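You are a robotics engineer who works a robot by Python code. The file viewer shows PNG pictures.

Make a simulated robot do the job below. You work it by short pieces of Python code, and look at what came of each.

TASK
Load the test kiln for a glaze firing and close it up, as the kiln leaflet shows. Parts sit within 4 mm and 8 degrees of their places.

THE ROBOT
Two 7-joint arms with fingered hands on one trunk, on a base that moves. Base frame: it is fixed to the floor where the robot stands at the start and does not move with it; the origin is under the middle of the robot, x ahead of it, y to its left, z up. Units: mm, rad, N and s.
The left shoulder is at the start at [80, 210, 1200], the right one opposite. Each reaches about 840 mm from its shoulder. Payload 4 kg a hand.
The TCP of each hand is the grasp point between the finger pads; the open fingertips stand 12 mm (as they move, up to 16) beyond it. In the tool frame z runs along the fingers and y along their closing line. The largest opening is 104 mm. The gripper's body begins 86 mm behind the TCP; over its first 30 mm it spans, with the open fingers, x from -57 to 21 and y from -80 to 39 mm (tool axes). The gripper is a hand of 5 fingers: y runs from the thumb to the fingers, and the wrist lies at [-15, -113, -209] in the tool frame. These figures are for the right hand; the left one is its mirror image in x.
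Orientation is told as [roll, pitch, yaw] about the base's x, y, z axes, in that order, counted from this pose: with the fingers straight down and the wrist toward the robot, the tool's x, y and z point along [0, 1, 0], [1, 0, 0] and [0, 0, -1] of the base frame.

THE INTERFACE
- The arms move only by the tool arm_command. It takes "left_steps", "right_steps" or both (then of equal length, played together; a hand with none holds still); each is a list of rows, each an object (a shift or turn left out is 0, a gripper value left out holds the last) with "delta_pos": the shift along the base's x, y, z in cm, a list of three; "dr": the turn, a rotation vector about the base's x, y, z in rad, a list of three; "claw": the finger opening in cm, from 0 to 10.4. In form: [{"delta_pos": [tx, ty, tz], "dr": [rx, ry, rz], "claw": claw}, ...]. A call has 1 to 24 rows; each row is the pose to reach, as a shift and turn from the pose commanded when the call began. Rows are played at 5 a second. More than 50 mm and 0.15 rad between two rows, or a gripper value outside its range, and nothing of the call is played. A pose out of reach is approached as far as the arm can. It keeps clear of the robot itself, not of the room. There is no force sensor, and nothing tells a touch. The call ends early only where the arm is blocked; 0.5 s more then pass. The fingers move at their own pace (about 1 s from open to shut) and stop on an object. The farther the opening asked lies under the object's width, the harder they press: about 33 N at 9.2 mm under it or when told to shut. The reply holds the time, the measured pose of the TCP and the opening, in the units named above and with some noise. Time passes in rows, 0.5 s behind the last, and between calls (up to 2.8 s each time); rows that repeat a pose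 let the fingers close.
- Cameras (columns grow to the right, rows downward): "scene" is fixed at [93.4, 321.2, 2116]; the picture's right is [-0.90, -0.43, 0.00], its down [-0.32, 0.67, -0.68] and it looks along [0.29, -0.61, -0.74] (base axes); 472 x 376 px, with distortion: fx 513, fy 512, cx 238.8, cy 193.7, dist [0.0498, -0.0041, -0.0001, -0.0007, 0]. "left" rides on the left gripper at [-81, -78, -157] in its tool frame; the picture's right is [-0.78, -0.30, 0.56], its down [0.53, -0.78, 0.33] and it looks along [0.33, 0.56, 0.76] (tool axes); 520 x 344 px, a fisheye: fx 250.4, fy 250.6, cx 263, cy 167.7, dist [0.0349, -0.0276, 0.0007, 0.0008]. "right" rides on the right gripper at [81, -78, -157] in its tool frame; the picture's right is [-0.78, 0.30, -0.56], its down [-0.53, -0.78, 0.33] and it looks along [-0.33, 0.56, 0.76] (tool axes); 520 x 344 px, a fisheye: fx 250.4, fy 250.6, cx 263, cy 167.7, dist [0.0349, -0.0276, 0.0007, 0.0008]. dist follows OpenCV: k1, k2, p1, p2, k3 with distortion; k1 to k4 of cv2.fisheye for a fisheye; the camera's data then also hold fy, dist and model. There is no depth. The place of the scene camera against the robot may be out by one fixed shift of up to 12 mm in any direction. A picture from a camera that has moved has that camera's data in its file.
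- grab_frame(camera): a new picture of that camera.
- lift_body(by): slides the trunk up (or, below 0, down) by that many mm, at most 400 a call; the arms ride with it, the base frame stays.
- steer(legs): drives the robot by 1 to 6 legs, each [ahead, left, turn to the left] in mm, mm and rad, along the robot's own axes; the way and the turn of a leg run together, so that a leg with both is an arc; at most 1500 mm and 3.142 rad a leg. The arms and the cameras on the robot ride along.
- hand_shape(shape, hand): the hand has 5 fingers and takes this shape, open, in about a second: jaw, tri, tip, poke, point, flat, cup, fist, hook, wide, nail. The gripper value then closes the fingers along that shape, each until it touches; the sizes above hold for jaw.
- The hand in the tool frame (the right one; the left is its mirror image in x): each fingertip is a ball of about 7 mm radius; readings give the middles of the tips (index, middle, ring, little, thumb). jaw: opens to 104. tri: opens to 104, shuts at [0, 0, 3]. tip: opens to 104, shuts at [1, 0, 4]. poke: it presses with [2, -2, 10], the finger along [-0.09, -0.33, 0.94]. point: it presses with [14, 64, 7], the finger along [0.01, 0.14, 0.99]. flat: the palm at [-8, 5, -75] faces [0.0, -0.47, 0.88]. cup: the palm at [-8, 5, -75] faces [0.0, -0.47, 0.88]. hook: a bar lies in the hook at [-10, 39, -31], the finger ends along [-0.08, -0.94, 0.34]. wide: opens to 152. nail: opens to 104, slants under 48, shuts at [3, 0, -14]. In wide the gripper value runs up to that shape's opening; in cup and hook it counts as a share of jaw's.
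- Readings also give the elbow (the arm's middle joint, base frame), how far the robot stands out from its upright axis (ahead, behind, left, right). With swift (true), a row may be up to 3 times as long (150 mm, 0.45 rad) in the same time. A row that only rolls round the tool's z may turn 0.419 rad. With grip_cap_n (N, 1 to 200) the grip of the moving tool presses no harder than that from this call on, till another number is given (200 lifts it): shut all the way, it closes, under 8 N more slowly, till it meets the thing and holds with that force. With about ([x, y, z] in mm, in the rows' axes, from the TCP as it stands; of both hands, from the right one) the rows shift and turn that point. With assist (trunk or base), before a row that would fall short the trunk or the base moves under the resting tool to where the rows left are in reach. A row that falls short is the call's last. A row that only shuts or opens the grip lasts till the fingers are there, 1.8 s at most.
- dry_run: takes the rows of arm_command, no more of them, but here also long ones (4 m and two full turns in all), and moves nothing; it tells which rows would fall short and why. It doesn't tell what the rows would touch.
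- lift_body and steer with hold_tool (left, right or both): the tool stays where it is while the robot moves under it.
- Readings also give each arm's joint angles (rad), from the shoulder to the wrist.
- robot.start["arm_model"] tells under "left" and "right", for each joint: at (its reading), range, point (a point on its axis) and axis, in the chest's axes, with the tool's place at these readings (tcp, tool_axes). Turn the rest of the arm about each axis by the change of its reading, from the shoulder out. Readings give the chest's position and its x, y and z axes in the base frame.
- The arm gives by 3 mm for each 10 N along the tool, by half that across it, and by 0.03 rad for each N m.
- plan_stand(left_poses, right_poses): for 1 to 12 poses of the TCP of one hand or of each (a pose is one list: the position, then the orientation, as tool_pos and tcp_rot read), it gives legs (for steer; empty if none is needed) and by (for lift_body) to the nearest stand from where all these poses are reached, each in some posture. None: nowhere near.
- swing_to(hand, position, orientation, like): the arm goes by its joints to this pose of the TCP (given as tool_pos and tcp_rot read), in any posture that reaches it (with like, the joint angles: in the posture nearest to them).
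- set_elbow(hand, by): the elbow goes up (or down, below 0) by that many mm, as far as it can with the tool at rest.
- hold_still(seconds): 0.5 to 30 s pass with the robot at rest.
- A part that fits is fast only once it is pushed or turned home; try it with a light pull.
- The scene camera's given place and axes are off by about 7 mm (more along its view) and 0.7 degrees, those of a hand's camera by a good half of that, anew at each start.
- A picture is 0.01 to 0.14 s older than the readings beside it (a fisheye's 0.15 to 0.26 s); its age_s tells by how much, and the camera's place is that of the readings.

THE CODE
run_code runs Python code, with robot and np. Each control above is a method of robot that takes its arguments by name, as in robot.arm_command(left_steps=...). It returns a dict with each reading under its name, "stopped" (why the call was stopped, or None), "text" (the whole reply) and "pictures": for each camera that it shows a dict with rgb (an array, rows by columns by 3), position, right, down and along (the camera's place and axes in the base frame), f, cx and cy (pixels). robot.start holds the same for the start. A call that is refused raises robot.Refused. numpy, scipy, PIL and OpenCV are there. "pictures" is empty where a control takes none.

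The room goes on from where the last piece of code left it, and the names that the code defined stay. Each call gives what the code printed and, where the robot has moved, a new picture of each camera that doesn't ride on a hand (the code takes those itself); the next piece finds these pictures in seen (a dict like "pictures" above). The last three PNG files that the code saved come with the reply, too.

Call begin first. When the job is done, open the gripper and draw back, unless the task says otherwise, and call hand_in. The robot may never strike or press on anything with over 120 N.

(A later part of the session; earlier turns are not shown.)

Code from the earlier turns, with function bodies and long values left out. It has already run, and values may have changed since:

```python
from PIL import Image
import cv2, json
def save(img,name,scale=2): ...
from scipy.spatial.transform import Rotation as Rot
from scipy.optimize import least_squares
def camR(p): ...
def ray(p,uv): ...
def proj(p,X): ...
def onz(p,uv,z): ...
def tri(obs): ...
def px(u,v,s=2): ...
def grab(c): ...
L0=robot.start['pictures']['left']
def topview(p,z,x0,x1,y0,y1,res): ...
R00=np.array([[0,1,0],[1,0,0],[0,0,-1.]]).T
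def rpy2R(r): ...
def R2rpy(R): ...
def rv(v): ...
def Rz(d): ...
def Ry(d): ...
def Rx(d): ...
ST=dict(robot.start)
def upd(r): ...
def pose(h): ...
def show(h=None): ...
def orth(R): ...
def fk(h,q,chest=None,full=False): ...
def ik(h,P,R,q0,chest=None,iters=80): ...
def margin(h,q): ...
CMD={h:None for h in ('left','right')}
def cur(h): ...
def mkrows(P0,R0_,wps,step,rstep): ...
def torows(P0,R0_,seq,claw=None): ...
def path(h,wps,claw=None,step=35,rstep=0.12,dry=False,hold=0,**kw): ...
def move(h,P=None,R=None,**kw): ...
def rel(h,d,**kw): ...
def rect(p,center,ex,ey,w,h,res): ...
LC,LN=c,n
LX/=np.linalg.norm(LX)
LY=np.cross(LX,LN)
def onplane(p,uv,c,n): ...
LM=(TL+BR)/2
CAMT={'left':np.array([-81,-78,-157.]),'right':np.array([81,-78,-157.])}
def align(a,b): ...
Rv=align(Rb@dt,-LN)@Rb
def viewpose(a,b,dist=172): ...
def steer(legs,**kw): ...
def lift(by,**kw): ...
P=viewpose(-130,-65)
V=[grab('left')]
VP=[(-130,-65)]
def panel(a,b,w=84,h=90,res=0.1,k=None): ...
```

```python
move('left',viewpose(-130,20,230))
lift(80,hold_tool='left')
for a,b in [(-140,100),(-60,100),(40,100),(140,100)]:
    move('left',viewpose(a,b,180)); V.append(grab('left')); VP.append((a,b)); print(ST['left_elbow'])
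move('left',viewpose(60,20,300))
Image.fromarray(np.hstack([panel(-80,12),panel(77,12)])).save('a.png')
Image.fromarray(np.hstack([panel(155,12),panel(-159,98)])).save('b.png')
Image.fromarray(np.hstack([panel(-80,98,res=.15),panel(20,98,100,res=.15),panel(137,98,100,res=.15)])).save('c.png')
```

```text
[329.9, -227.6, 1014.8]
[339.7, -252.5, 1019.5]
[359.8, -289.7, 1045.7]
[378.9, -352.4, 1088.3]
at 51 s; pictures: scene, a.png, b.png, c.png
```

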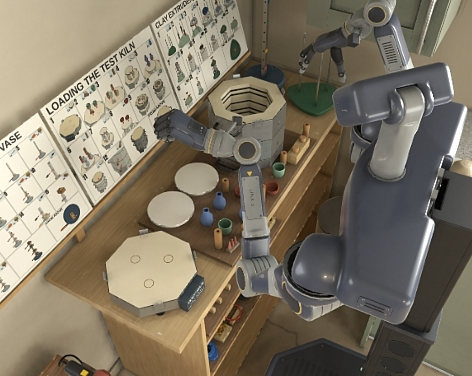

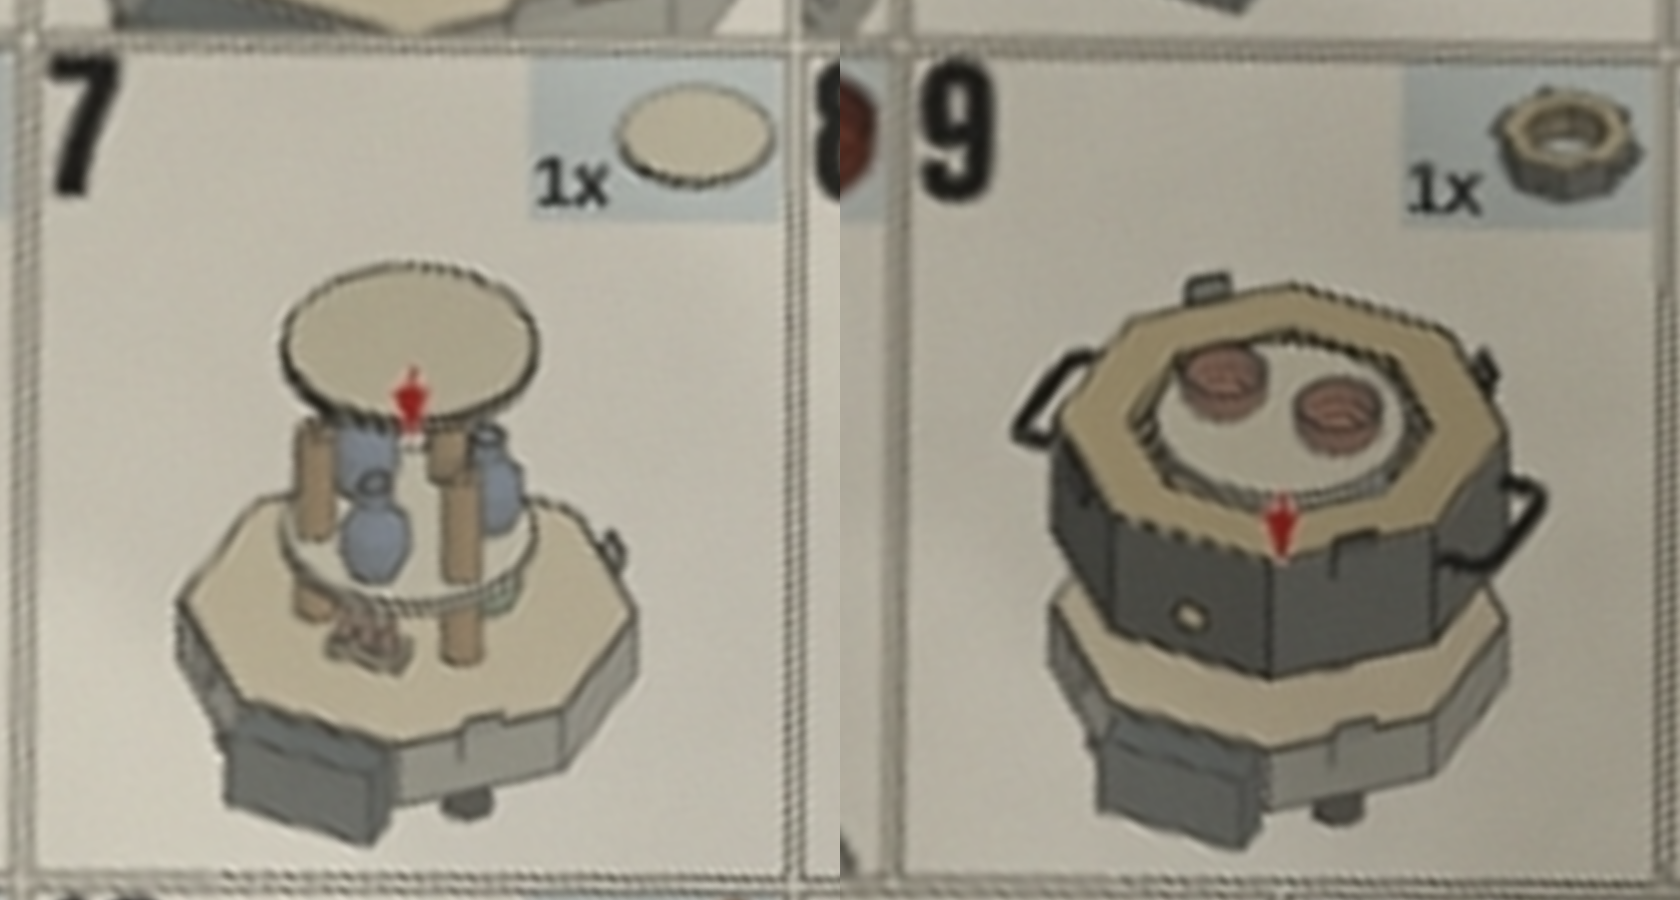

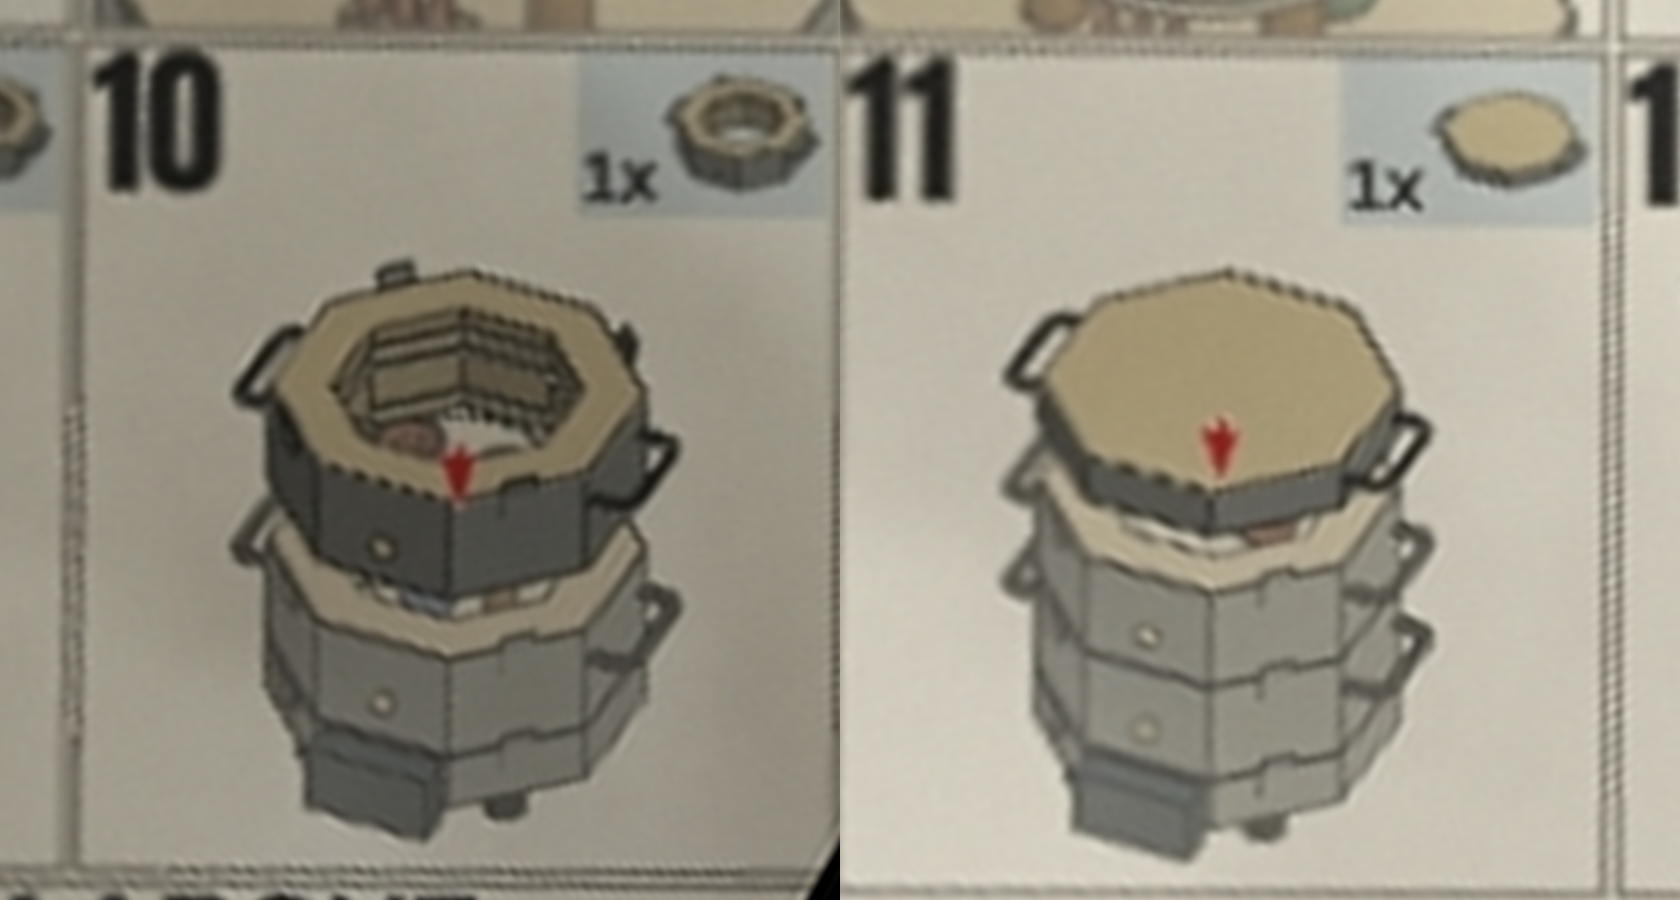

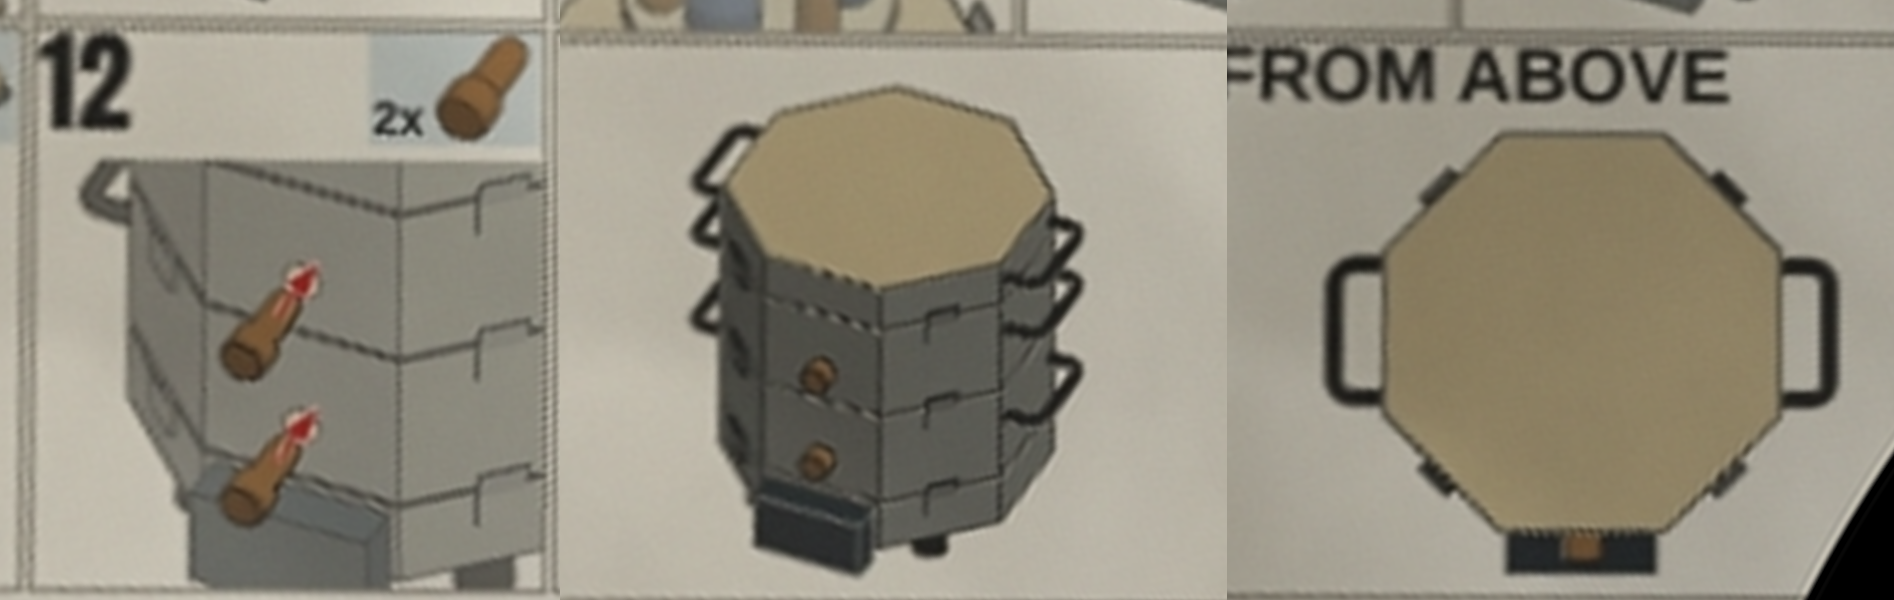

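```python
CAMAX={'left':orth(np.array([[-0.78,-0.30,0.56],[0.53,-0.78,0.33],[0.33,0.56,0.76]])),'right':orth(np.array([[-0.78,0.30,-0.56],[-0.53,-0.78,0.33],[-0.33,0.56,0.76]]))}
def lookpose(h,T,R,dist,uv=None):
    if uv is None: uv=(375,175) if h=='left' else (150,175)
    fake=dict(L0); A=CAMAX[h]; fake.update(right=A[0],down=A[1],along=A[2])
    d=ray(fake,uv)
    return np.array(T,float)-R@(CAMT[h]+d*dist)
def ori(yaw=0,pitch=0,roll=0): return Rz(yaw)@Ry(pitch)@Rx(roll)@R00
def snap(h):
    p=grab(h); p['h']=h; p['tool']=pose(h); p['cmd']=CMD[h]; p['q']=np.array(ST[h+'_joint angles']); p['base']=ST['robot x, y, heading']; return p
def chk(h,P,R,q0=None):
    q,e,er=ik(h,np.array(P,float),R,ST[h+'_joint angles'] if q0 is None else q0)
    pts=fk(h,q,full=True)[2]
    return q,round(e,1),round(er,3),margin(h,q).min().round(2),pts[3].round(),pts[5].round()
K0=np.array([660,-300,925.])
views=[(0,-10,0),(-40,-10,0),(-75,-15,0),(-40,-35,0),(0,-35,0),(35,-25,0),(35,-5,0),(0,-10,-25),(-10,-10,20)]
for v in views:
    R=ori(*v); P=lookpose('left',K0,R,300); print(v,P.round(),chk('left',P,R))
```

```text
(0, -10, 0) [ 611. -213. 1042.] (array([-0.17,  0.37,  0.24,  2.05, -0.02, -1.59, -0.1 ]), np.float64(0.0), np.float64(0.0), np.float64(0.42), array([ 279., -229.,  993.]), array([ 463., -198., 1228.]))
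(-40, -10, 0) [ 678. -202. 1042.] (array([ 0.24,  0.68,  0.06,  1.54,  0.63, -1.67, -0.76]), np.float64(0.0), np.float64(0.0), np.float64(0.34), array([ 358., -169., 1033.]), array([ 575.,  -96., 1228.]))
(-75, -15, 0) [ 728. -221. 1037.] (array([ 0.39,  1.05, -0.26,  0.8 ,  1.15, -1.68, -1.32]), np.float64(0.0), np.float64(0.0), np.float64(0.33), array([ 420., -109., 1113.]), array([ 701.,  -59., 1210.]))
(-40, -35, 0) [ 644. -173. 1010.] (array([ 0.45,  0.34,  0.12,  1.61,  1.13, -1.43, -1.13]), np.float64(0.0), np.float64(0.0), np.float64(0.58), array([ 264., -176.,  990.]), array([ 490.,  -25., 1117.]))
(0, -35, 0) [ 566. -213. 1010.] (array([-0.3 , -0.34,  0.29,  2.22,  0.01, -0.64,  0.09]), np.float64(0.0), np.float64(0.0), np.float64(0.34), array([  76., -180., 1003.]), array([ 353., -198., 1117.]))
(35, -25, 0) [ 547. -273. 1025.] (array([-0.65,  0.12, -0.05,  2.06, -1.02, -1.66,  0.92]), np.float64(0.0), np.float64(0.0), np.float64(0.35), array([ 203., -218.,  979.]), array([ 382., -371., 1167.]))
(35, -5, 0) [ 579. -251. 1046.] (array([-0.55,  0.47,  0.22,  1.99, -0.7 , -1.86,  0.53]), np.float64(0.0), np.float64(0.0), np.float64(0.15), array([ 288., -275., 1003.]), array([ 463., -314., 1244.]))
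(0, -10, -25) [ 620. -169.  995.] (array([ 0.17,  0.32,  0.35,  1.8 ,  0.61, -1.51, -0.27]), np.float64(0.0), np.float64(0.0), np.float64(0.5), array([ 266., -204.,  988.]), array([ 476.,  -67., 1155.]))
(-10, -10, 20) [ 615. -252. 1064.] (array([-0.33,  0.43,  0.08,  2.03, -0.36, -1.61, -0.19]), np.float64(0.1), np.float64(0.0), np.float64(0.39), array([ 290., -245.,  998.]), array([ 460., -283., 1243.]))
at 51 s; pictures: none, as the robot has not moved
```

```python
KV=[]
move('left',[640,-350,1200],ori(0,-30,0))
for v in views:
    R=ori(*v); P=lookpose('left',K0,R,310); P[2]=max(P[2],1030)
    move('left',P,R,hold=1); KV.append(snap('left'))
    p=KV[-1]; t,Rt=p['tool']
    print(v,t-P,np.degrees(Rot.from_matrix(Rt@R.T).as_rotvec()),'cam in tool',Rt.T@(p['position']-t),np.degrees(Rot.from_matrix((camR(p)@Rt).T@CAMAX['left']).as_rotvec()))
def mosaic(ims,n):
    ims=list(ims)
    while len(ims)%n: ims.append(np.zeros_like(ims[0]))
    return np.vstack([np.hstack(ims[i:i+n]) for i in range(0,len(ims),n)])
save(mosaic([p['rgb'] for p in KV],3),'a.png',1)
Image.fromarray(mosaic([topview(p,925,510,810,-450,-150,0.6) for p in KV],3)).save('b.png')
```

```text
(0, -10, 0) [-2.06  0.52 -1.13] [ 0.17 -0.14  0.09] cam in tool [ -81.43  -75.51 -155.57] [-0.06  0.06  0.11]
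(-40, -10, 0) [ 0.16 -0.48 -2.23] [-0.11  0.13  0.32] cam in tool [ -80.74  -79.19 -156.74] [-0.01  0.16  0.  ]
(-75, -15, 0) [ 0.09  0.76 -1.86] [ 0.07  0.13 -0.09] cam in tool [ -82.38  -78.12 -157.31] [-0.01  0.05  0.03]
(-40, -35, 0) [ 0.67 -0.57 -0.7 ] [ 0.28 -0.1   0.03] cam in tool [ -82.58  -79.32 -156.77] [0.04 0.05 0.05]
(0, -35, 0) [ 0.09 -0.78 -2.  ] [ 0.05 -0.01  0.43] cam in tool [ -80.96  -79.04 -157.02] [ 0.14 -0.1   0.09]
(35, -25, 0) [-0.19 -0.01 -2.42] [0.42 0.04 0.06] cam in tool [ -81.45  -77.94 -157.96] [-0.01 -0.06  0.12]
(35, -5, 0) [-0.56 -0.3  -2.94] [0.08 0.08 0.13] cam in tool [ -81.94  -76.9  -157.24] [ 0.06  0.17 -0.02]
(0, -10, -25) [-1.    1.11 -2.8 ] [ 0.36 -0.08  0.18] cam in tool [ -81.05  -77.07 -157.81] [-0.03  0.05  0.07]
(-10, -10, 20) [-0.33 -0.49 -1.16] [0.02 0.14 0.2 ] cam in tool [ -80.58  -77.68 -156.66] [-0.06  0.1  -0.12]
at 69 s; pictures: scene, a.png, b.png
```

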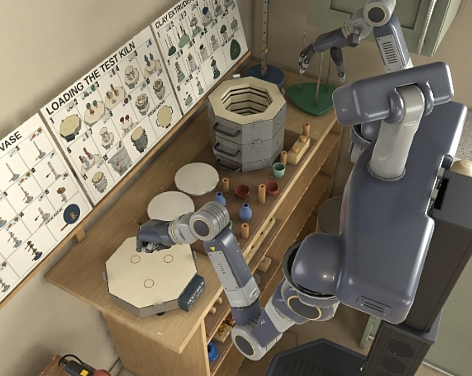

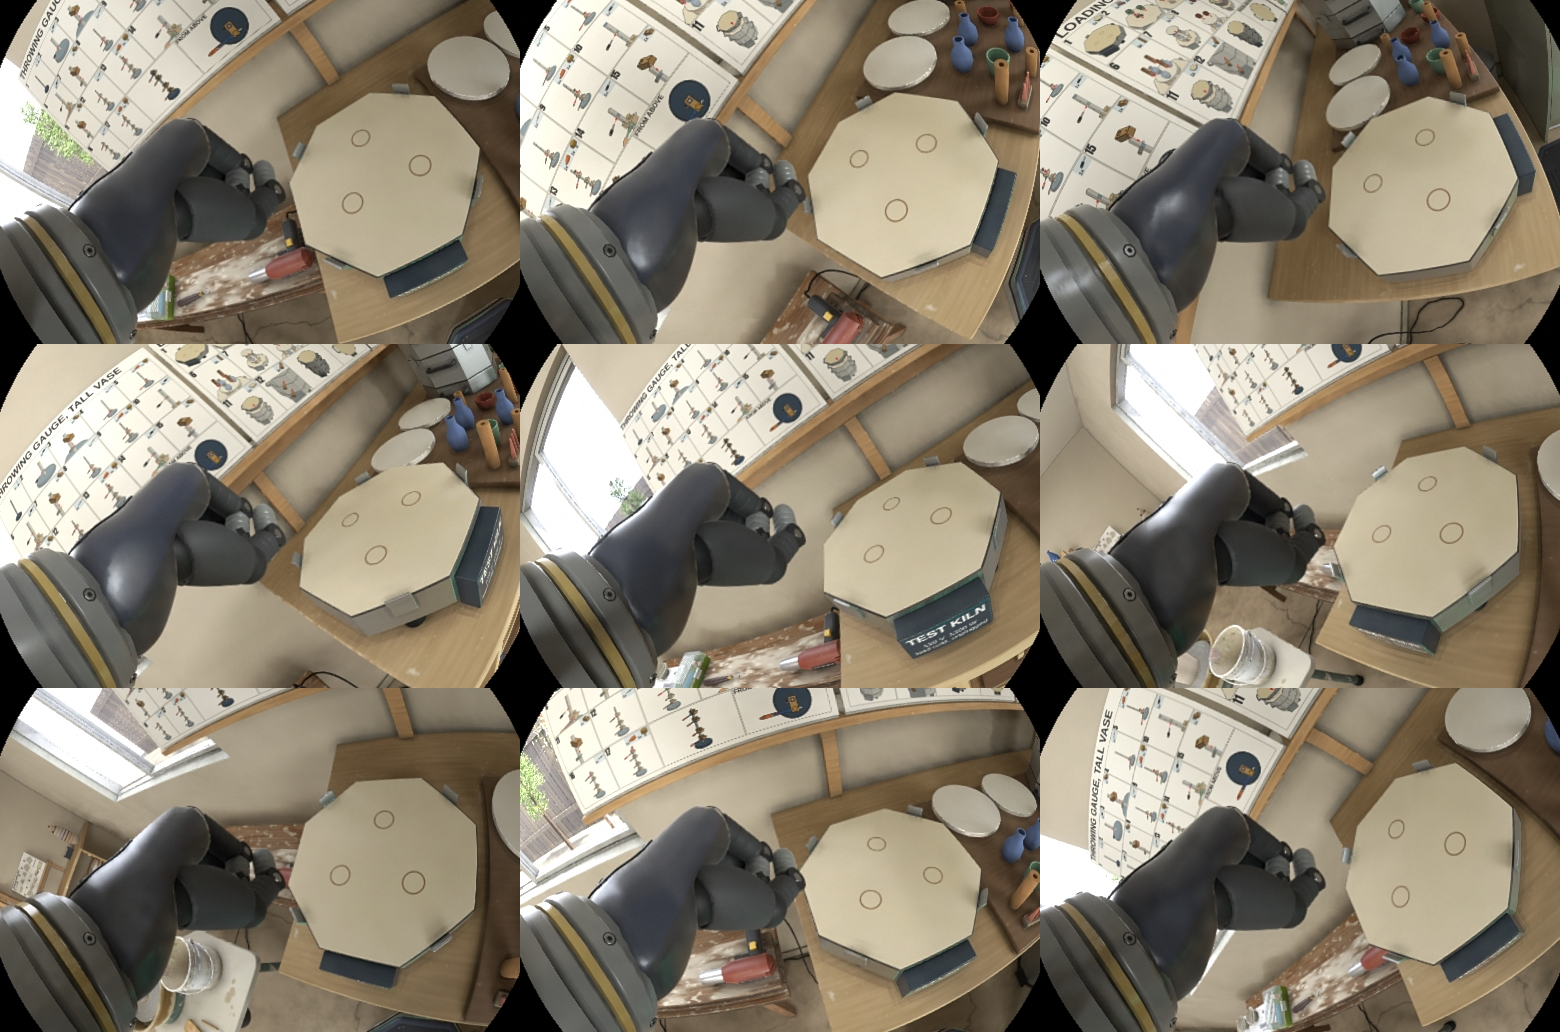

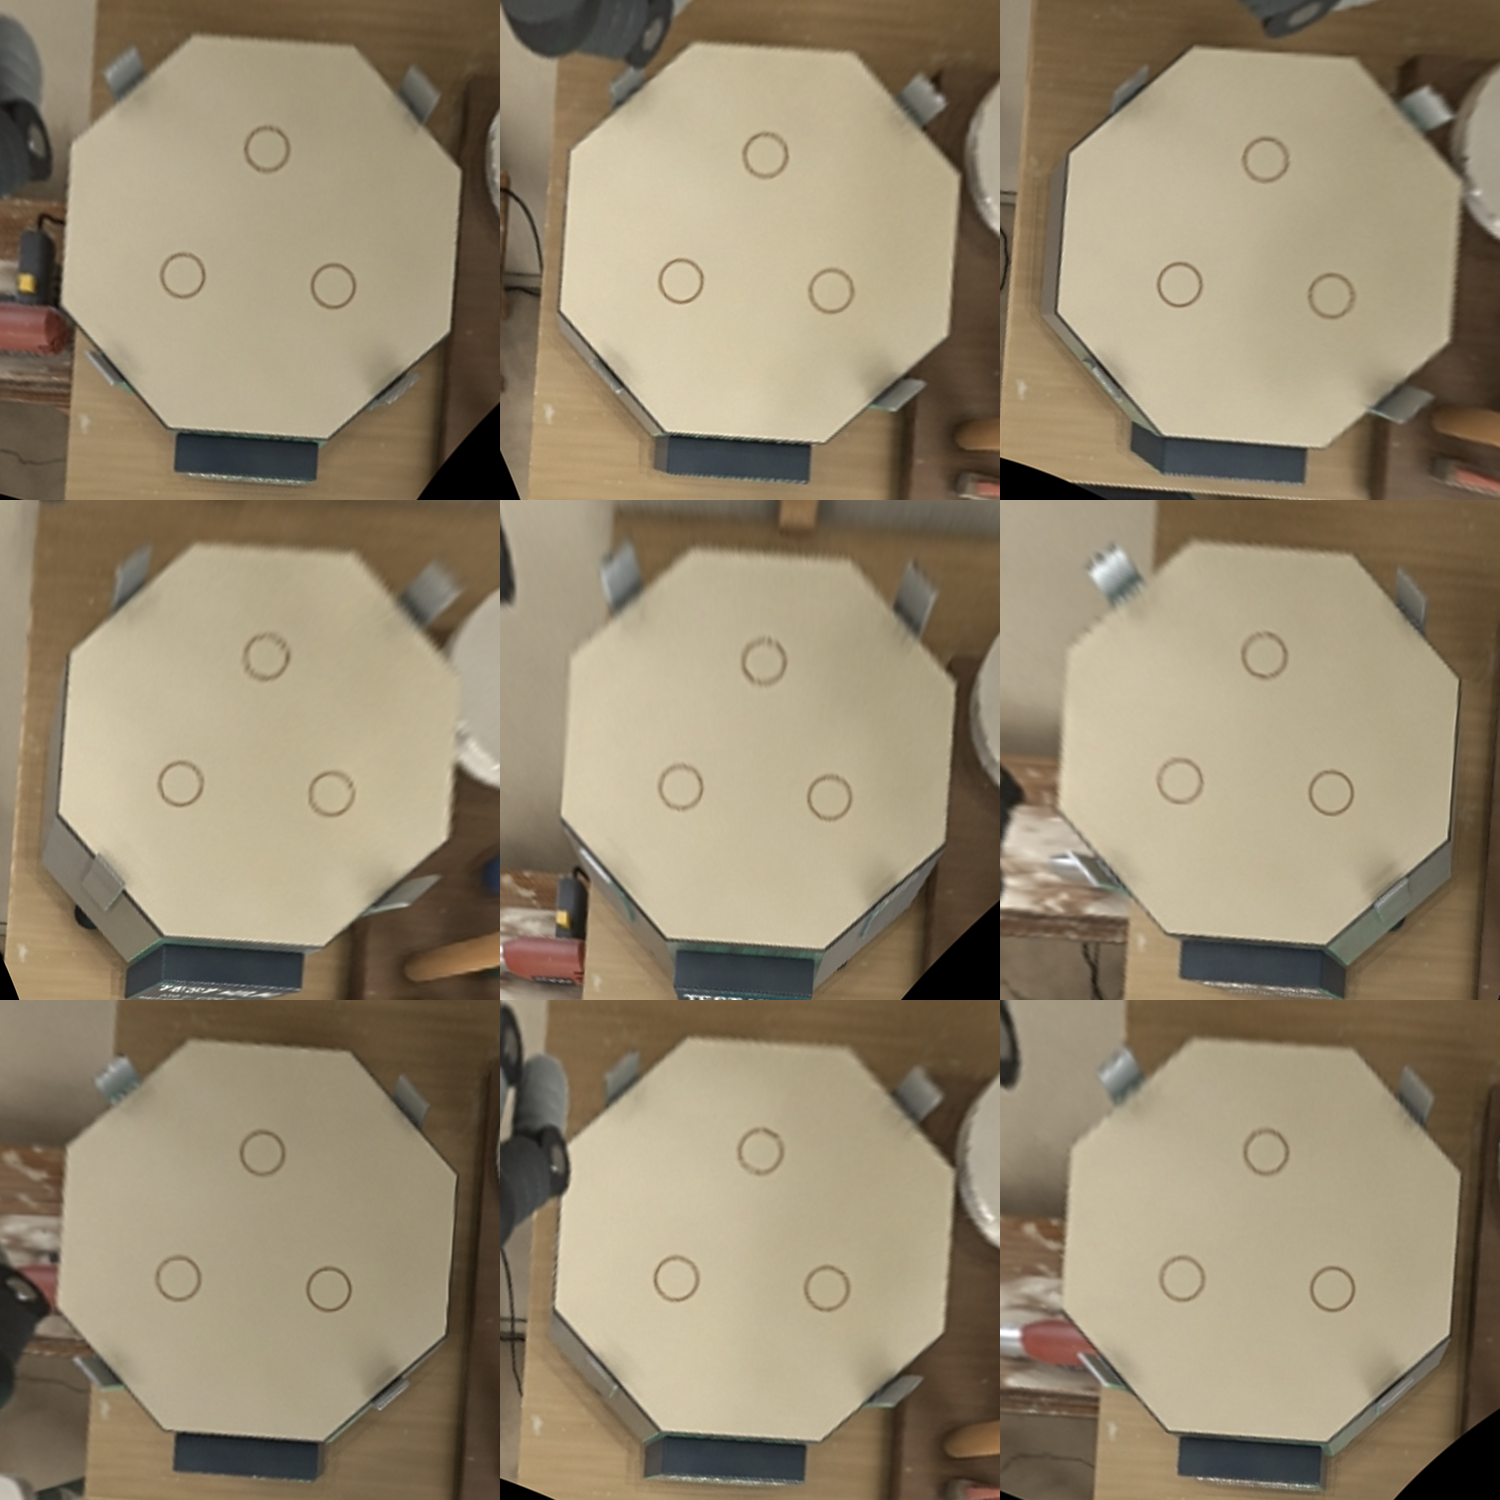

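```python
from scipy.ndimage import map_coordinates, gaussian_filter1d
CAL={'left':np.zeros(6),'right':np.zeros(6)}
def corr(p,c=None,extra=None):
    if c is None: c=CAL[p['h']]
    if extra is not None: c=c+extra
    q=dict(p); Rc=orth(camR(p)).T
    q['position']=p['position']+Rc@c[:3]; Rn=Rc@rv(c[3:]/250)
    q['right'],q['down'],q['along']=Rn.T
    return q
def gray(p): return p['rgb'].astype(float).mean(2)
def circ(c,r,n=36,a0=0,a1=360):
    a=np.radians(np.linspace(a0,a1,n,endpoint=(a1-a0<360))); 
    return np.array(c)+r*np.c_[np.cos(a),np.sin(a),0*a], np.c_[np.cos(a),np.sin(a),0*a]
def search(p,X,N,w,mode,img=None,thr=3):
    """X 3D pts, N 3D outward normals; returns measured uv, image normals, ok"""
    if img is None: img=gray(p)
    T=np.cross([0,0,1],N) if not isinstance(N,tuple) else N[1]
    if isinstance(N,tuple): N=N[0]
    u=proj(p,X); t=proj(p,X+T*.5)-u; o=proj(p,X+N*.5)-u
    t/=np.linalg.norm(t,axis=1)[:,None]; n=np.c_[t[:,1],-t[:,0]]; n*=np.sign((n*o).sum(1))[:,None]
    s=np.arange(-w-1,w+1.01,.125)
    prof=0
    for k in (-.7,0,.7):
        q=u[:,None]+s[None,:,None]*n[:,None]+k*t[:,None]
        prof=prof+map_coordinates(img,[q[...,1],q[...,0]],order=3,mode='nearest')/3
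    if mode=='ridge': sc=gaussian_filter1d(prof,5,axis=1,order=2)*64
    elif mode=='bridge': sc=-gaussian_filter1d(prof,5,axis=1,order=2)*64
    elif mode=='down': sc=-gaussian_filter1d(prof,4,axis=1,order=1)*8
    elif mode=='up': sc=gaussian_filter1d(prof,4,axis=1,order=1)*8
    else: sc=np.abs(gaussian_filter1d(prof,4,axis=1,order=1)*8)
    sc=sc[:,8:-8]; s=s[8:-8]
    i=sc.argmax(1); ok=(sc.max(1)>thr)&(i>0)&(i<len(s)-1)
    m=u+s[i][:,None]*n
    ok&=(m[:,0]>3)&(m[:,0]<516)&(m[:,1]>3)&(m[:,1]<340)&(np.hypot(m[:,0]-263,m[:,1]-168)<262)
    return m,n,ok
def octa(c,yaw,ap,n=10,frac=.85,skiptab=False):
    X=[];N=[]
    for k in range(8):
        a=yaw+k*np.pi/4; nn=np.array([np.cos(a),np.sin(a),0]); tt=np.array([-nn[1],nn[0],0])
        for s in np.linspace(-frac,frac,n):
            if skiptab and k%2 and abs(s)<.5: continue
            X.append(np.array(c)+nn*ap+tt*s*ap*np.tan(np.pi/8)); N.append(nn)
    return np.array(X),np.array(N)
def kiln_model(k):
    c=k[:3]; yaw=k[3]/100; out=[]
    for j in range(3):
        a=yaw+j*2*np.pi/3; X,N=circ(c+k[4]*np.array([np.cos(a),np.sin(a),0]),k[5],24); out.append((X,N,'ridge'))
    X,N=octa(c,yaw,k[6],skiptab=True); out.append((X,N,'down'))
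    return out
from scipy.signal import fftconvolve
def markfind(p,z=925):
    tv=topview(p,z,510,810,-450,-150,0.6).astype(float).mean(2)
    hp=cv2.GaussianBlur(tv,(0,0),4)-tv
    yy,xx=np.mgrid[-30:31,-30:31]; ker=np.exp(-(np.hypot(xx,yy)-21.5)**2/4); ker-=ker.mean()
    cr=fftconvolve(hp,ker,'same'); out=[]
    for (u,v) in [(265,153),(180,281),(331,291)]:
        w=cr[v-20:v+21,u-20:u+21]; i,j=np.unravel_index(w.argmax(),w.shape)
        out.append([810-(v-20+i)*.6,-150-(u-20+j)*.6,z])
    return np.array(out)
def calib(views,h,k,c0,fitk=True):
    ms=[proj(p,markfind(p)) for p in views]
    def f(x):
        kk=k.copy(); 
        if fitk: kk[:4]=x[6:10]
        M=np.array([kk[:3]+kk[4]*np.array([np.cos(kk[3]/100+j*2*np.pi/3),np.sin(kk[3]/100+j*2*np.pi/3),0]) for j in range(3)])
        return np.r_[np.concatenate([(proj(corr(p,x[:6]),M)-m).ravel() for p,m in zip(views,ms)]),x[:6]*.1]
    s=least_squares(f,np.r_[c0,k[:4]]); x=s.x; print('coarse',x,np.sqrt(np.mean(s.fun**2)))
    c=x[:6]; k=k.copy(); k[:4]=x[6:]
    for it in range(2):
        obs=[[search(corr(p,c),X,N,2.5,md) for X,N,md in kiln_model(k)] for p in views]
        def g(x,per=False):
            kk=x[6:] if fitk else k; mod=kiln_model(kk); r=[]
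            for p,o in zip(views,obs):
                q=corr(p,x[:6]); r.append(np.concatenate([((proj(q,X)-m)*n).sum(1)[ok] for (X,N,md),(m,n,ok) in zip(mod,o)]))
            if per: return r
            return np.r_[np.concatenate(r),x[:6]*.2]
        s=least_squares(g,np.r_[c,k],loss='soft_l1',f_scale=.5); c=s.x[:6]
        if fitk: k=s.x[6:]
        print('fine',c,k,[round(float(np.sqrt(np.median(r**2))),2) for r in g(s.x,True)])
    return c,k
CAL['left'],KK=calib(KV,'left',np.array([667,-306,925,-7.,52,13,118]),np.zeros(6))
```

```text
coarse [   2.55    1.35    4.88   -2.68    0.77    0.64  664.07 -303.64  919.16   -6.75] 0.6648099466403831
fine [-1.2   0.8  -1.73 -2.62  1.42  1.05] [ 663.97 -304.03  918.58   -6.94   53.33   12.74  119.33] [1.21, 0.2, 0.55, 0.38, 0.93, 0.14, 0.13, 0.19, 0.86]
fine [-1.05  0.83 -2.   -2.7   1.22  0.83] [ 663.99 -304.05  918.63   -6.84   53.36   12.75  119.29] [1.3, 0.21, 0.58, 0.35, 0.94, 0.16, 0.14, 0.2, 0.91]
at 69 s; pictures: none, as the robot has not moved
```

```python
import time
t0=time.time()
A=[];B=[];C=[]
for i in range(3):
    p=grab('left'); print(p['position'],p['along']*100)
print(time.time()-t0)
for i in range(12):
    r=upd(robot.hold_still(seconds=0.5)); p=grab('left')
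    t,Rt=pose('left')
    A.append(np.r_[t,1000*np.array(r['left_tcp_rot'])]); 
    Rc=(camR(p).T@CAMAX['left']); B.append(np.r_[p['position']-Rc@CAMT['left'],1000*R2rpy(orth(Rc))])
    pf,Rf=fk('left',r['left_joint angles']); C.append(np.r_[pf,1000*R2rpy(Rf),r['robot x, y, heading'],r['chest position']])
A,B,C=map(np.array,(A,B,C))
print(A);print(B);print(A.std(0),B.std(0),C.std(0)); print(A.mean(0),B.mean(0),C.mean(0)); print(CMD['left'][0],1000*R2rpy(CMD['left'][1]))
print(time.time()-t0)
```

```text
[ 491.6 -365.9 1175.4] [ 73.87  45.64 -49.6 ]
[ 491.6 -365.9 1175.4] [ 73.87  45.64 -49.6 ]
[ 491.6 -365.9 1175.4] [ 73.87  45.64 -49.6 ]
3.7544846534729004
[[ 609.4 -255.3 1070.6  350.  -172.  -170. ]
 [ 609.4 -255.4 1070.6  350.  -172.  -170. ]
 [ 609.3 -255.3 1070.6  350.  -172.  -170. ]
 [ 609.3 -255.3 1070.6  350.  -172.  -170. ]
 [ 609.3 -255.3 1070.6  350.  -172.  -170. ]
 [ 609.3 -255.3 1070.6  350.  -172.  -170. ]
 [ 609.3 -255.3 1070.6  350.  -172.  -170. ]
 [ 609.3 -255.3 1070.6  350.  -172.  -170. ]
 [ 609.3 -255.3 1070.6  350.  -172.  -170. ]
 [ 609.3 -255.3 1070.6  350.  -172.  -170. ]
 [ 609.3 -255.3 1070.6  350.  -172.  -170. ]
 [ 609.3 -255.3 1070.6  350.  -172.  -170. ]]
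[[ 609.76 -254.6  1070.87  349.71 -173.08 -169.41]
 [ 609.78 -254.62 1070.87  349.58 -173.12 -169.49]
 [ 609.78 -254.52 1070.87  349.58 -173.12 -169.49]
 [ 609.78 -254.52 1070.87  349.59 -173.16 -169.47]
 [ 609.78 -254.52 1070.87  349.59 -173.16 -169.47]
 [ 609.78 -254.52 1070.87  349.59 -173.16 -169.47]
 [ 609.78 -254.52 1070.87  349.58 -173.12 -169.49]
 [ 609.78 -254.52 1070.87  349.59 -173.16 -169.47]
 [ 609.78 -254.52 1070.87  349.59 -173.16 -169.47]
 [ 609.78 -254.52 1070.87  349.59 -173.16 -169.47]
 [ 609.78 -254.52 1070.87  349.59 -173.16 -169.47]
 [ 609.78 -254.52 1070.87  349.59 -173.16 -169.47]]
[0.04 0.03 0.   0.   0.   0.  ] [0.01 0.03 0.   0.03 0.03 0.02] [0.57 0.22 0.03 0.06 0.53 0.17 0.   0.   0.   0.47 0.25 0.06]
[ 609.32 -255.31 1070.6   350.   -172.   -170.  ] [ 609.78 -254.54 1070.87  349.6  -173.14 -169.47] [ 608.14 -252.14 1070.92  348.41 -174.8  -172.2   110.5  -420.8     0.    113.76 -420.78 1279.52]
[ 609.53 -254.51 1071.96] [ 349.07 -174.53 -174.53]
24.182060480117798
at 75 s; pictures: scene
```

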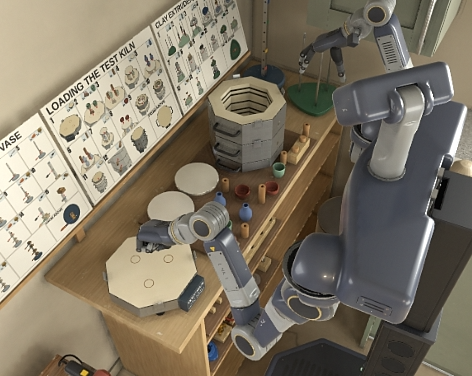

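```python
def viewfix(p,k,c=None,w=3.,mod=None,prior=.15):
    if mod is None: mod=kiln_model(k)
    e=np.zeros(6)
    for it in range(2):
        o=[search(corr(p,c,e),X,N,w if it==0 else 1.5,md) for X,N,md in mod]
        def g(x):
            q=corr(p,c,x); return np.r_[np.concatenate([((proj(q,X)-m)*n).sum(1)[ok] for (X,N,md),(m,n,ok) in zip(mod,o)]),x*prior]
        s=least_squares(g,e,loss='soft_l1',f_scale=.3); e=s.x
    return e,float(np.sqrt(np.median(s.fun**2)))
p9=snap('left')
for p in KV+[p9]:
    e,r=viewfix(p,KK); q=corr(p,None,e); q0=corr(p)
    Rc=(camR(p).T@CAMAX['left']); tc=p['position']-Rc@CAMT['left']
    print(e,round(r,2),'dpos',q['position']-q0['position'],'cam-cmd',tc-p['cmd'][0],'read-cmd',p['tool'][0]-p['cmd'][0])
print(np.abs(p9['rgb'].astype(float)-KV[-1]['rgb']).mean(), p9['position']-KV[-1]['position'])
```

```text
[-0.57  3.65  0.01  0.8   0.38 -0.22] 0.11 dpos [-2.46  2.4  -1.35] cam-cmd [ 0.93  0.1  -1.89] read-cmd [-2.06  0.52 -1.13]
[ 0.05  0.93 -0.13  0.87  0.16 -0.23] 0.12 dpos [-0.32  0.8  -0.38] cam-cmd [-0.26  0.77 -2.43] read-cmd [ 0.16 -0.48 -2.23]
[ 1.32 -0.16  0.76 -0.62 -1.57 -0.62] 0.13 dpos [-0.71 -0.68 -1.18] cam-cmd [-1.17  0.57 -1.47] read-cmd [ 0.09  0.76 -1.86]
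[-0.47  2.3  -0.58  0.89 -0.01 -0.94] 0.12 dpos [-0.31  2.1  -1.17] cam-cmd [-1.06 -1.09 -1.67] read-cmd [ 0.67 -0.57 -0.7 ]
[-1.18 -0.26 -1.    0.94 -0.03 -0.21] 0.12 dpos [-0.87  0.44  1.23] cam-cmd [-0.81 -1.13 -2.99] read-cmd [ 0.09 -0.78 -2.  ]
[ 0.37  0.88  0.62  0.59 -0.11 -0.74] 0.12 dpos [-0.22  0.33 -1.07] cam-cmd [ 0.13 -0.73 -1.49] read-cmd [-0.19 -0.01 -2.42]
[ 0.69  1.78  0.67  1.4  -0.29 -0.62] 0.11 dpos [-1.26 -0.1  -1.59] cam-cmd [ 0.4  -0.16 -2.45] read-cmd [-0.56 -0.3  -2.94]
[-0.97  0.63  1.37  0.19  1.21 -0.25] 0.12 dpos [ 0.77  1.11 -1.18] cam-cmd [-0.05  1.49 -1.79] read-cmd [-1.    1.11 -2.8 ]
[ 1.91  0.12 -0.2   0.61 -0.04  1.01] 0.11 dpos [-0.69 -0.97 -1.52] cam-cmd [ 0.08  0.31 -0.91] read-cmd [-0.33 -0.49 -1.16]
[ 1.58  1.68 -0.28  0.88  0.09  0.52] 0.12 dpos [-1.65  0.3  -1.61] cam-cmd [ 0.25 -0.01 -1.09] read-cmd [-0.23 -0.79 -1.36]
8.539320587358379 [ 0.2 -0.2  0. ]
at 75 s; pictures: none, as the robot has not moved
```

```python
def still(s=1.0): return upd(robot.hold_still(seconds=s))
def snap(h,wait=1.0):
    if wait: still(wait)
    p=grab(h); p['h']=h; p['tool']=pose(h); p['cmd']=CMD[h]; p['q']=np.array(ST[h+'_joint angles']); p['base']=ST['robot x, y, heading']; return p
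KV=[p9]
K0=np.array([664,-304,919.])
views2=[(0,-10,0,300),(-25,-5,10,260),(-45,-10,0,300),(-70,-15,0,280),(-85,-10,15,300),(-60,-30,10,300),(-40,-35,0,330),(-20,-25,-15,320),(0,-35,0,330),(20,-35,10,300),(40,-25,0,300),(55,-15,0,290),(35,-5,0,270),(20,-10,-20,320),(0,-10,-25,340),(0,0,0,260),(-10,-10,25,260),(10,-15,10,250)]
for v in views2:
    R=ori(*v[:3]); P=lookpose('left',K0,R,v[3]); P[2]=max(P[2],1005)
    c=chk('left',P,R)
    if c[1]>1 or c[3]<0.04: print('skip',v,c); continue
    move('left',P,R); KV.append(snap('left'))
CAL['left'],KK=calib(KV,'left',KK,CAL['left'])
for p in KV:
    e,r=viewfix(p,KK); q=corr(p,None,e); q0=corr(p)
    Rc=(camR(p).T@CAMAX['left']); tc=p['position']-Rc@CAMT['left']
    print(e,round(r,2),'dpos',q['position']-q0['position'],'cam-cmd',tc-p['cmd'][0],'read-cmd',p['tool'][0]-p['cmd'][0])
```

```text
skip (35, -5, 0, 270) (array([ 1.84, -0.94, -1.75,  1.91, -1.12, -1.18,  0.17]), np.float64(0.1), np.float64(0.0), np.float64(0.03), array([ 233., -447., 1102.]), array([ 478., -311., 1211.]))
skip (20, -10, -20, 320) (array([ 1.84, -0.26, -1.53,  2.2 ,  0.08, -1.36,  0.03]), np.float64(11.1), np.float64(0.01), np.float64(0.03), array([ 189., -290.,  991.]), array([ 396., -172., 1175.]))
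OFF left [-20.41 -66.36   0.88] 0.5340233698709189
t: 102.7
left_tool_pos: [583.5, -223.1, 1020.1]
left_tcp_rot: [-0.22, -0.162, 0.454]
left_finger_gap: 0.0
left_shape: fist
left_fingertips: [[-5.3, -5.0, -58.0], [9.1, -6.9, -58.0], [24.9, -10.0, -62.4], [37.5, -9.4, -66.5], [-18.0, 17.6, -19.2]]
left_joint angles: [1.864, -0.834, -1.567, 2.15, -0.508, -1.215, -0.232]
left_elbow: [235.6, -425.9, 1077.6]
left hand out of reach, approached as far as
Traceback (most recent call last):
  File "code21", line 13, in <module>
    move('left',P,R); KV.append(snap('left'))
    ~~~~^^^^^^^^^^^^
  File "code5", line 35, in move
    return path(h,[(P0 if P is None else np.array(P,float),R0_ if R is None else R)],**kw)
  File "code5", line 31, in path
    print('OFF',h,p-P0,er); print(r['text'][:400]); CMD[h]=None; raise RuntimeError('move short')
                                                                 ^^^^^^^^^^^^^^^^^^^^^^^^^^^^^^^^
RuntimeError: move short
at 103 s; pictures: scene
```

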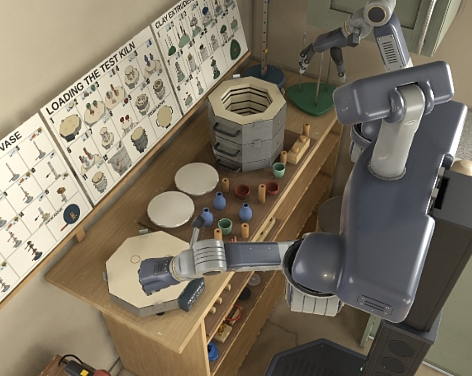

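```python
for p in KV: print(p['q'])
P,R=pose('left')
path('left',[(P+[60,0,150],R)],dry=True)
```

```text
[-0.04  0.45 -0.28  2.06 -0.28 -1.69 -0.07]
[ 0.1   0.35 -0.07  2.03  0.04 -1.56 -0.  ]
[ 0.14  0.53 -0.13  1.73  0.22 -1.51 -0.41]
[ 0.29  0.71 -0.01  1.44  0.7  -1.65 -0.82]
[ 0.28  0.94 -0.02  0.92  0.92 -1.68 -1.31]
[ 0.27  0.9  -0.08  1.17  0.93 -1.76 -1.43]
[ 0.36  0.54  0.15  1.44  1.07 -1.59 -1.32]
[ 0.41  0.34  0.25  1.65  1.11 -1.52 -1.13]
[ 0.36  0.33  0.24  1.71  0.91 -1.48 -0.74]
[ 0.2  -0.4  -0.1   2.3   0.14 -0.65 -0.18]
[ 0.75 -0.37 -1.29  2.04 -1.37 -1.07  0.82]
[ 1.29 -0.56 -1.74  1.96 -1.43 -1.25  0.86]
[ 1.61 -0.85 -1.88  1.77 -1.6  -1.37  0.91]
left hand would fall short: row 1 (row 1: joint 1 at its end (1 is at the shoulder); short by 161.0 mm and 0.0 rad; another posture of the arm reaches the last pose; with assist the robot looks for a place from which the rows are in reach)
left fingertips at the last pose, as now bent (base frame): [[628.0, -223.0, 1226.0], [620.0, -210.0, 1222.0], [610.0, -197.0, 1223.0], [605.0, -185.0, 1225.0], [663.0, -229.0, 1195.0]]
at 103 s; pictures: scene
```

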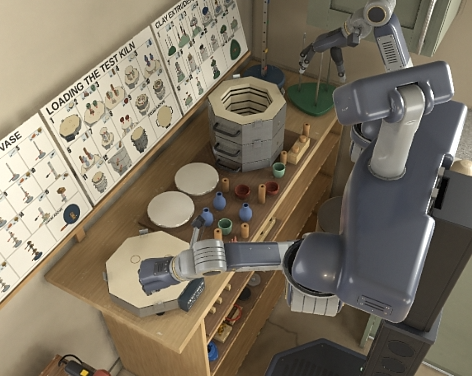

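```python
lift(130); show()
def swing(h,P,R,like):
    r=upd(robot.swing_to(hand=h,position=[float(x) for x in P],orientation=[float(x) for x in R2rpy(R)],like=[float(x) for x in like])); CMD[h]=(np.array(P,float),R); return r
R=ori(0,-10,0); P=np.array([620,-220,1220.])
q,e,er=ik('left',P,R,[0.1,0.6,0,2,0,-1.6,0]); print(q,e)
# preview of a straight joint path
qa=np.array(ST['left_joint angles'])
for s in np.linspace(0,1,6):
    p,r,pts,_=fk('left',qa+(q-qa)*s,full=True); print(p.round(),pts[3].round(),pts[5].round())
```

```text
left [ 583.8 -223.  1148.7] [-12.5  -9.1  26.1] gap 0.0 q [ 1.86 -0.84 -1.56  2.15 -0.51 -1.21 -0.24] elb [ 233.2 -428.5 1207.4]
right [ 408.7 -870.2 1398.5] [0.2 0.2 0. ] gap 103.7 q [ 1.67  1.42 -0.49  1.81  1.61 -2.01  0.07] elb [ 156.2 -922.1 1346.9]
base [110.4, -420.8, -0.0] chest [111.4, -422.6, 1409.2] t 104.8
[ 0.05  0.55 -0.03  2.03  0.03 -1.75  0.01] 0.06889727385635111
[ 581. -222. 1149.] [ 234. -430. 1210.] [ 425. -231. 1329.]
[ 504. -231. 1052.] [ 158. -374. 1159.] [ 401. -234. 1267.]
[ 471. -183. 1021.] [ 134. -290. 1125.] [ 396. -207. 1246.]
[ 501. -139. 1051.] [ 167. -215. 1110.] [ 419. -181. 1271.]
[ 566. -148. 1124.] [ 242. -180. 1115.] [ 452. -182. 1330.]
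[ 620. -220. 1220.] [ 327. -203. 1143.] [ 472. -205. 1406.]
at 105 s; pictures: scene
```

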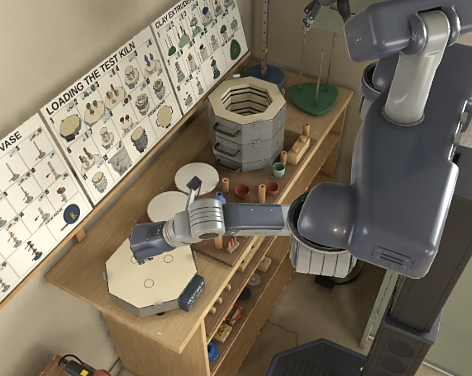

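```python
swing('left',P,R,q); show('left')
move('left',[640,-260,1350],ori(0,-15,0))
lift(-220); show()
```

```text
left [ 621.  -219.4 1219.8] [  0.1 -10.    0. ] gap 0.0 q [ 0.92  0.99 -1.18  2.04  0.56 -1.54  0.7 ] elb [ 322.8   -4.  1242.3]
base [110.5, -420.8, -0.0] chest [112.4, -420.3, 1409.6] t 108.9
left [ 641.  -260.1 1129.2] [  0.  -15.    0.1] gap 0.0 q [ 0.65  1.34 -0.91  1.94  0.73 -1.74  0.82] elb [ 409.   -21.9 1112.3]
right [ 406.2 -870.5 1180.4] [0.2 0.1 0. ] gap 103.7 q [ 1.67  1.41 -0.49  1.81  1.61 -2.01  0.06] elb [ 152.9 -922.5 1127.7]
base [110.5, -420.8, -0.0] chest [113.2, -420.1, 1192.6] t 114.1
at 114 s; pictures: scene
```

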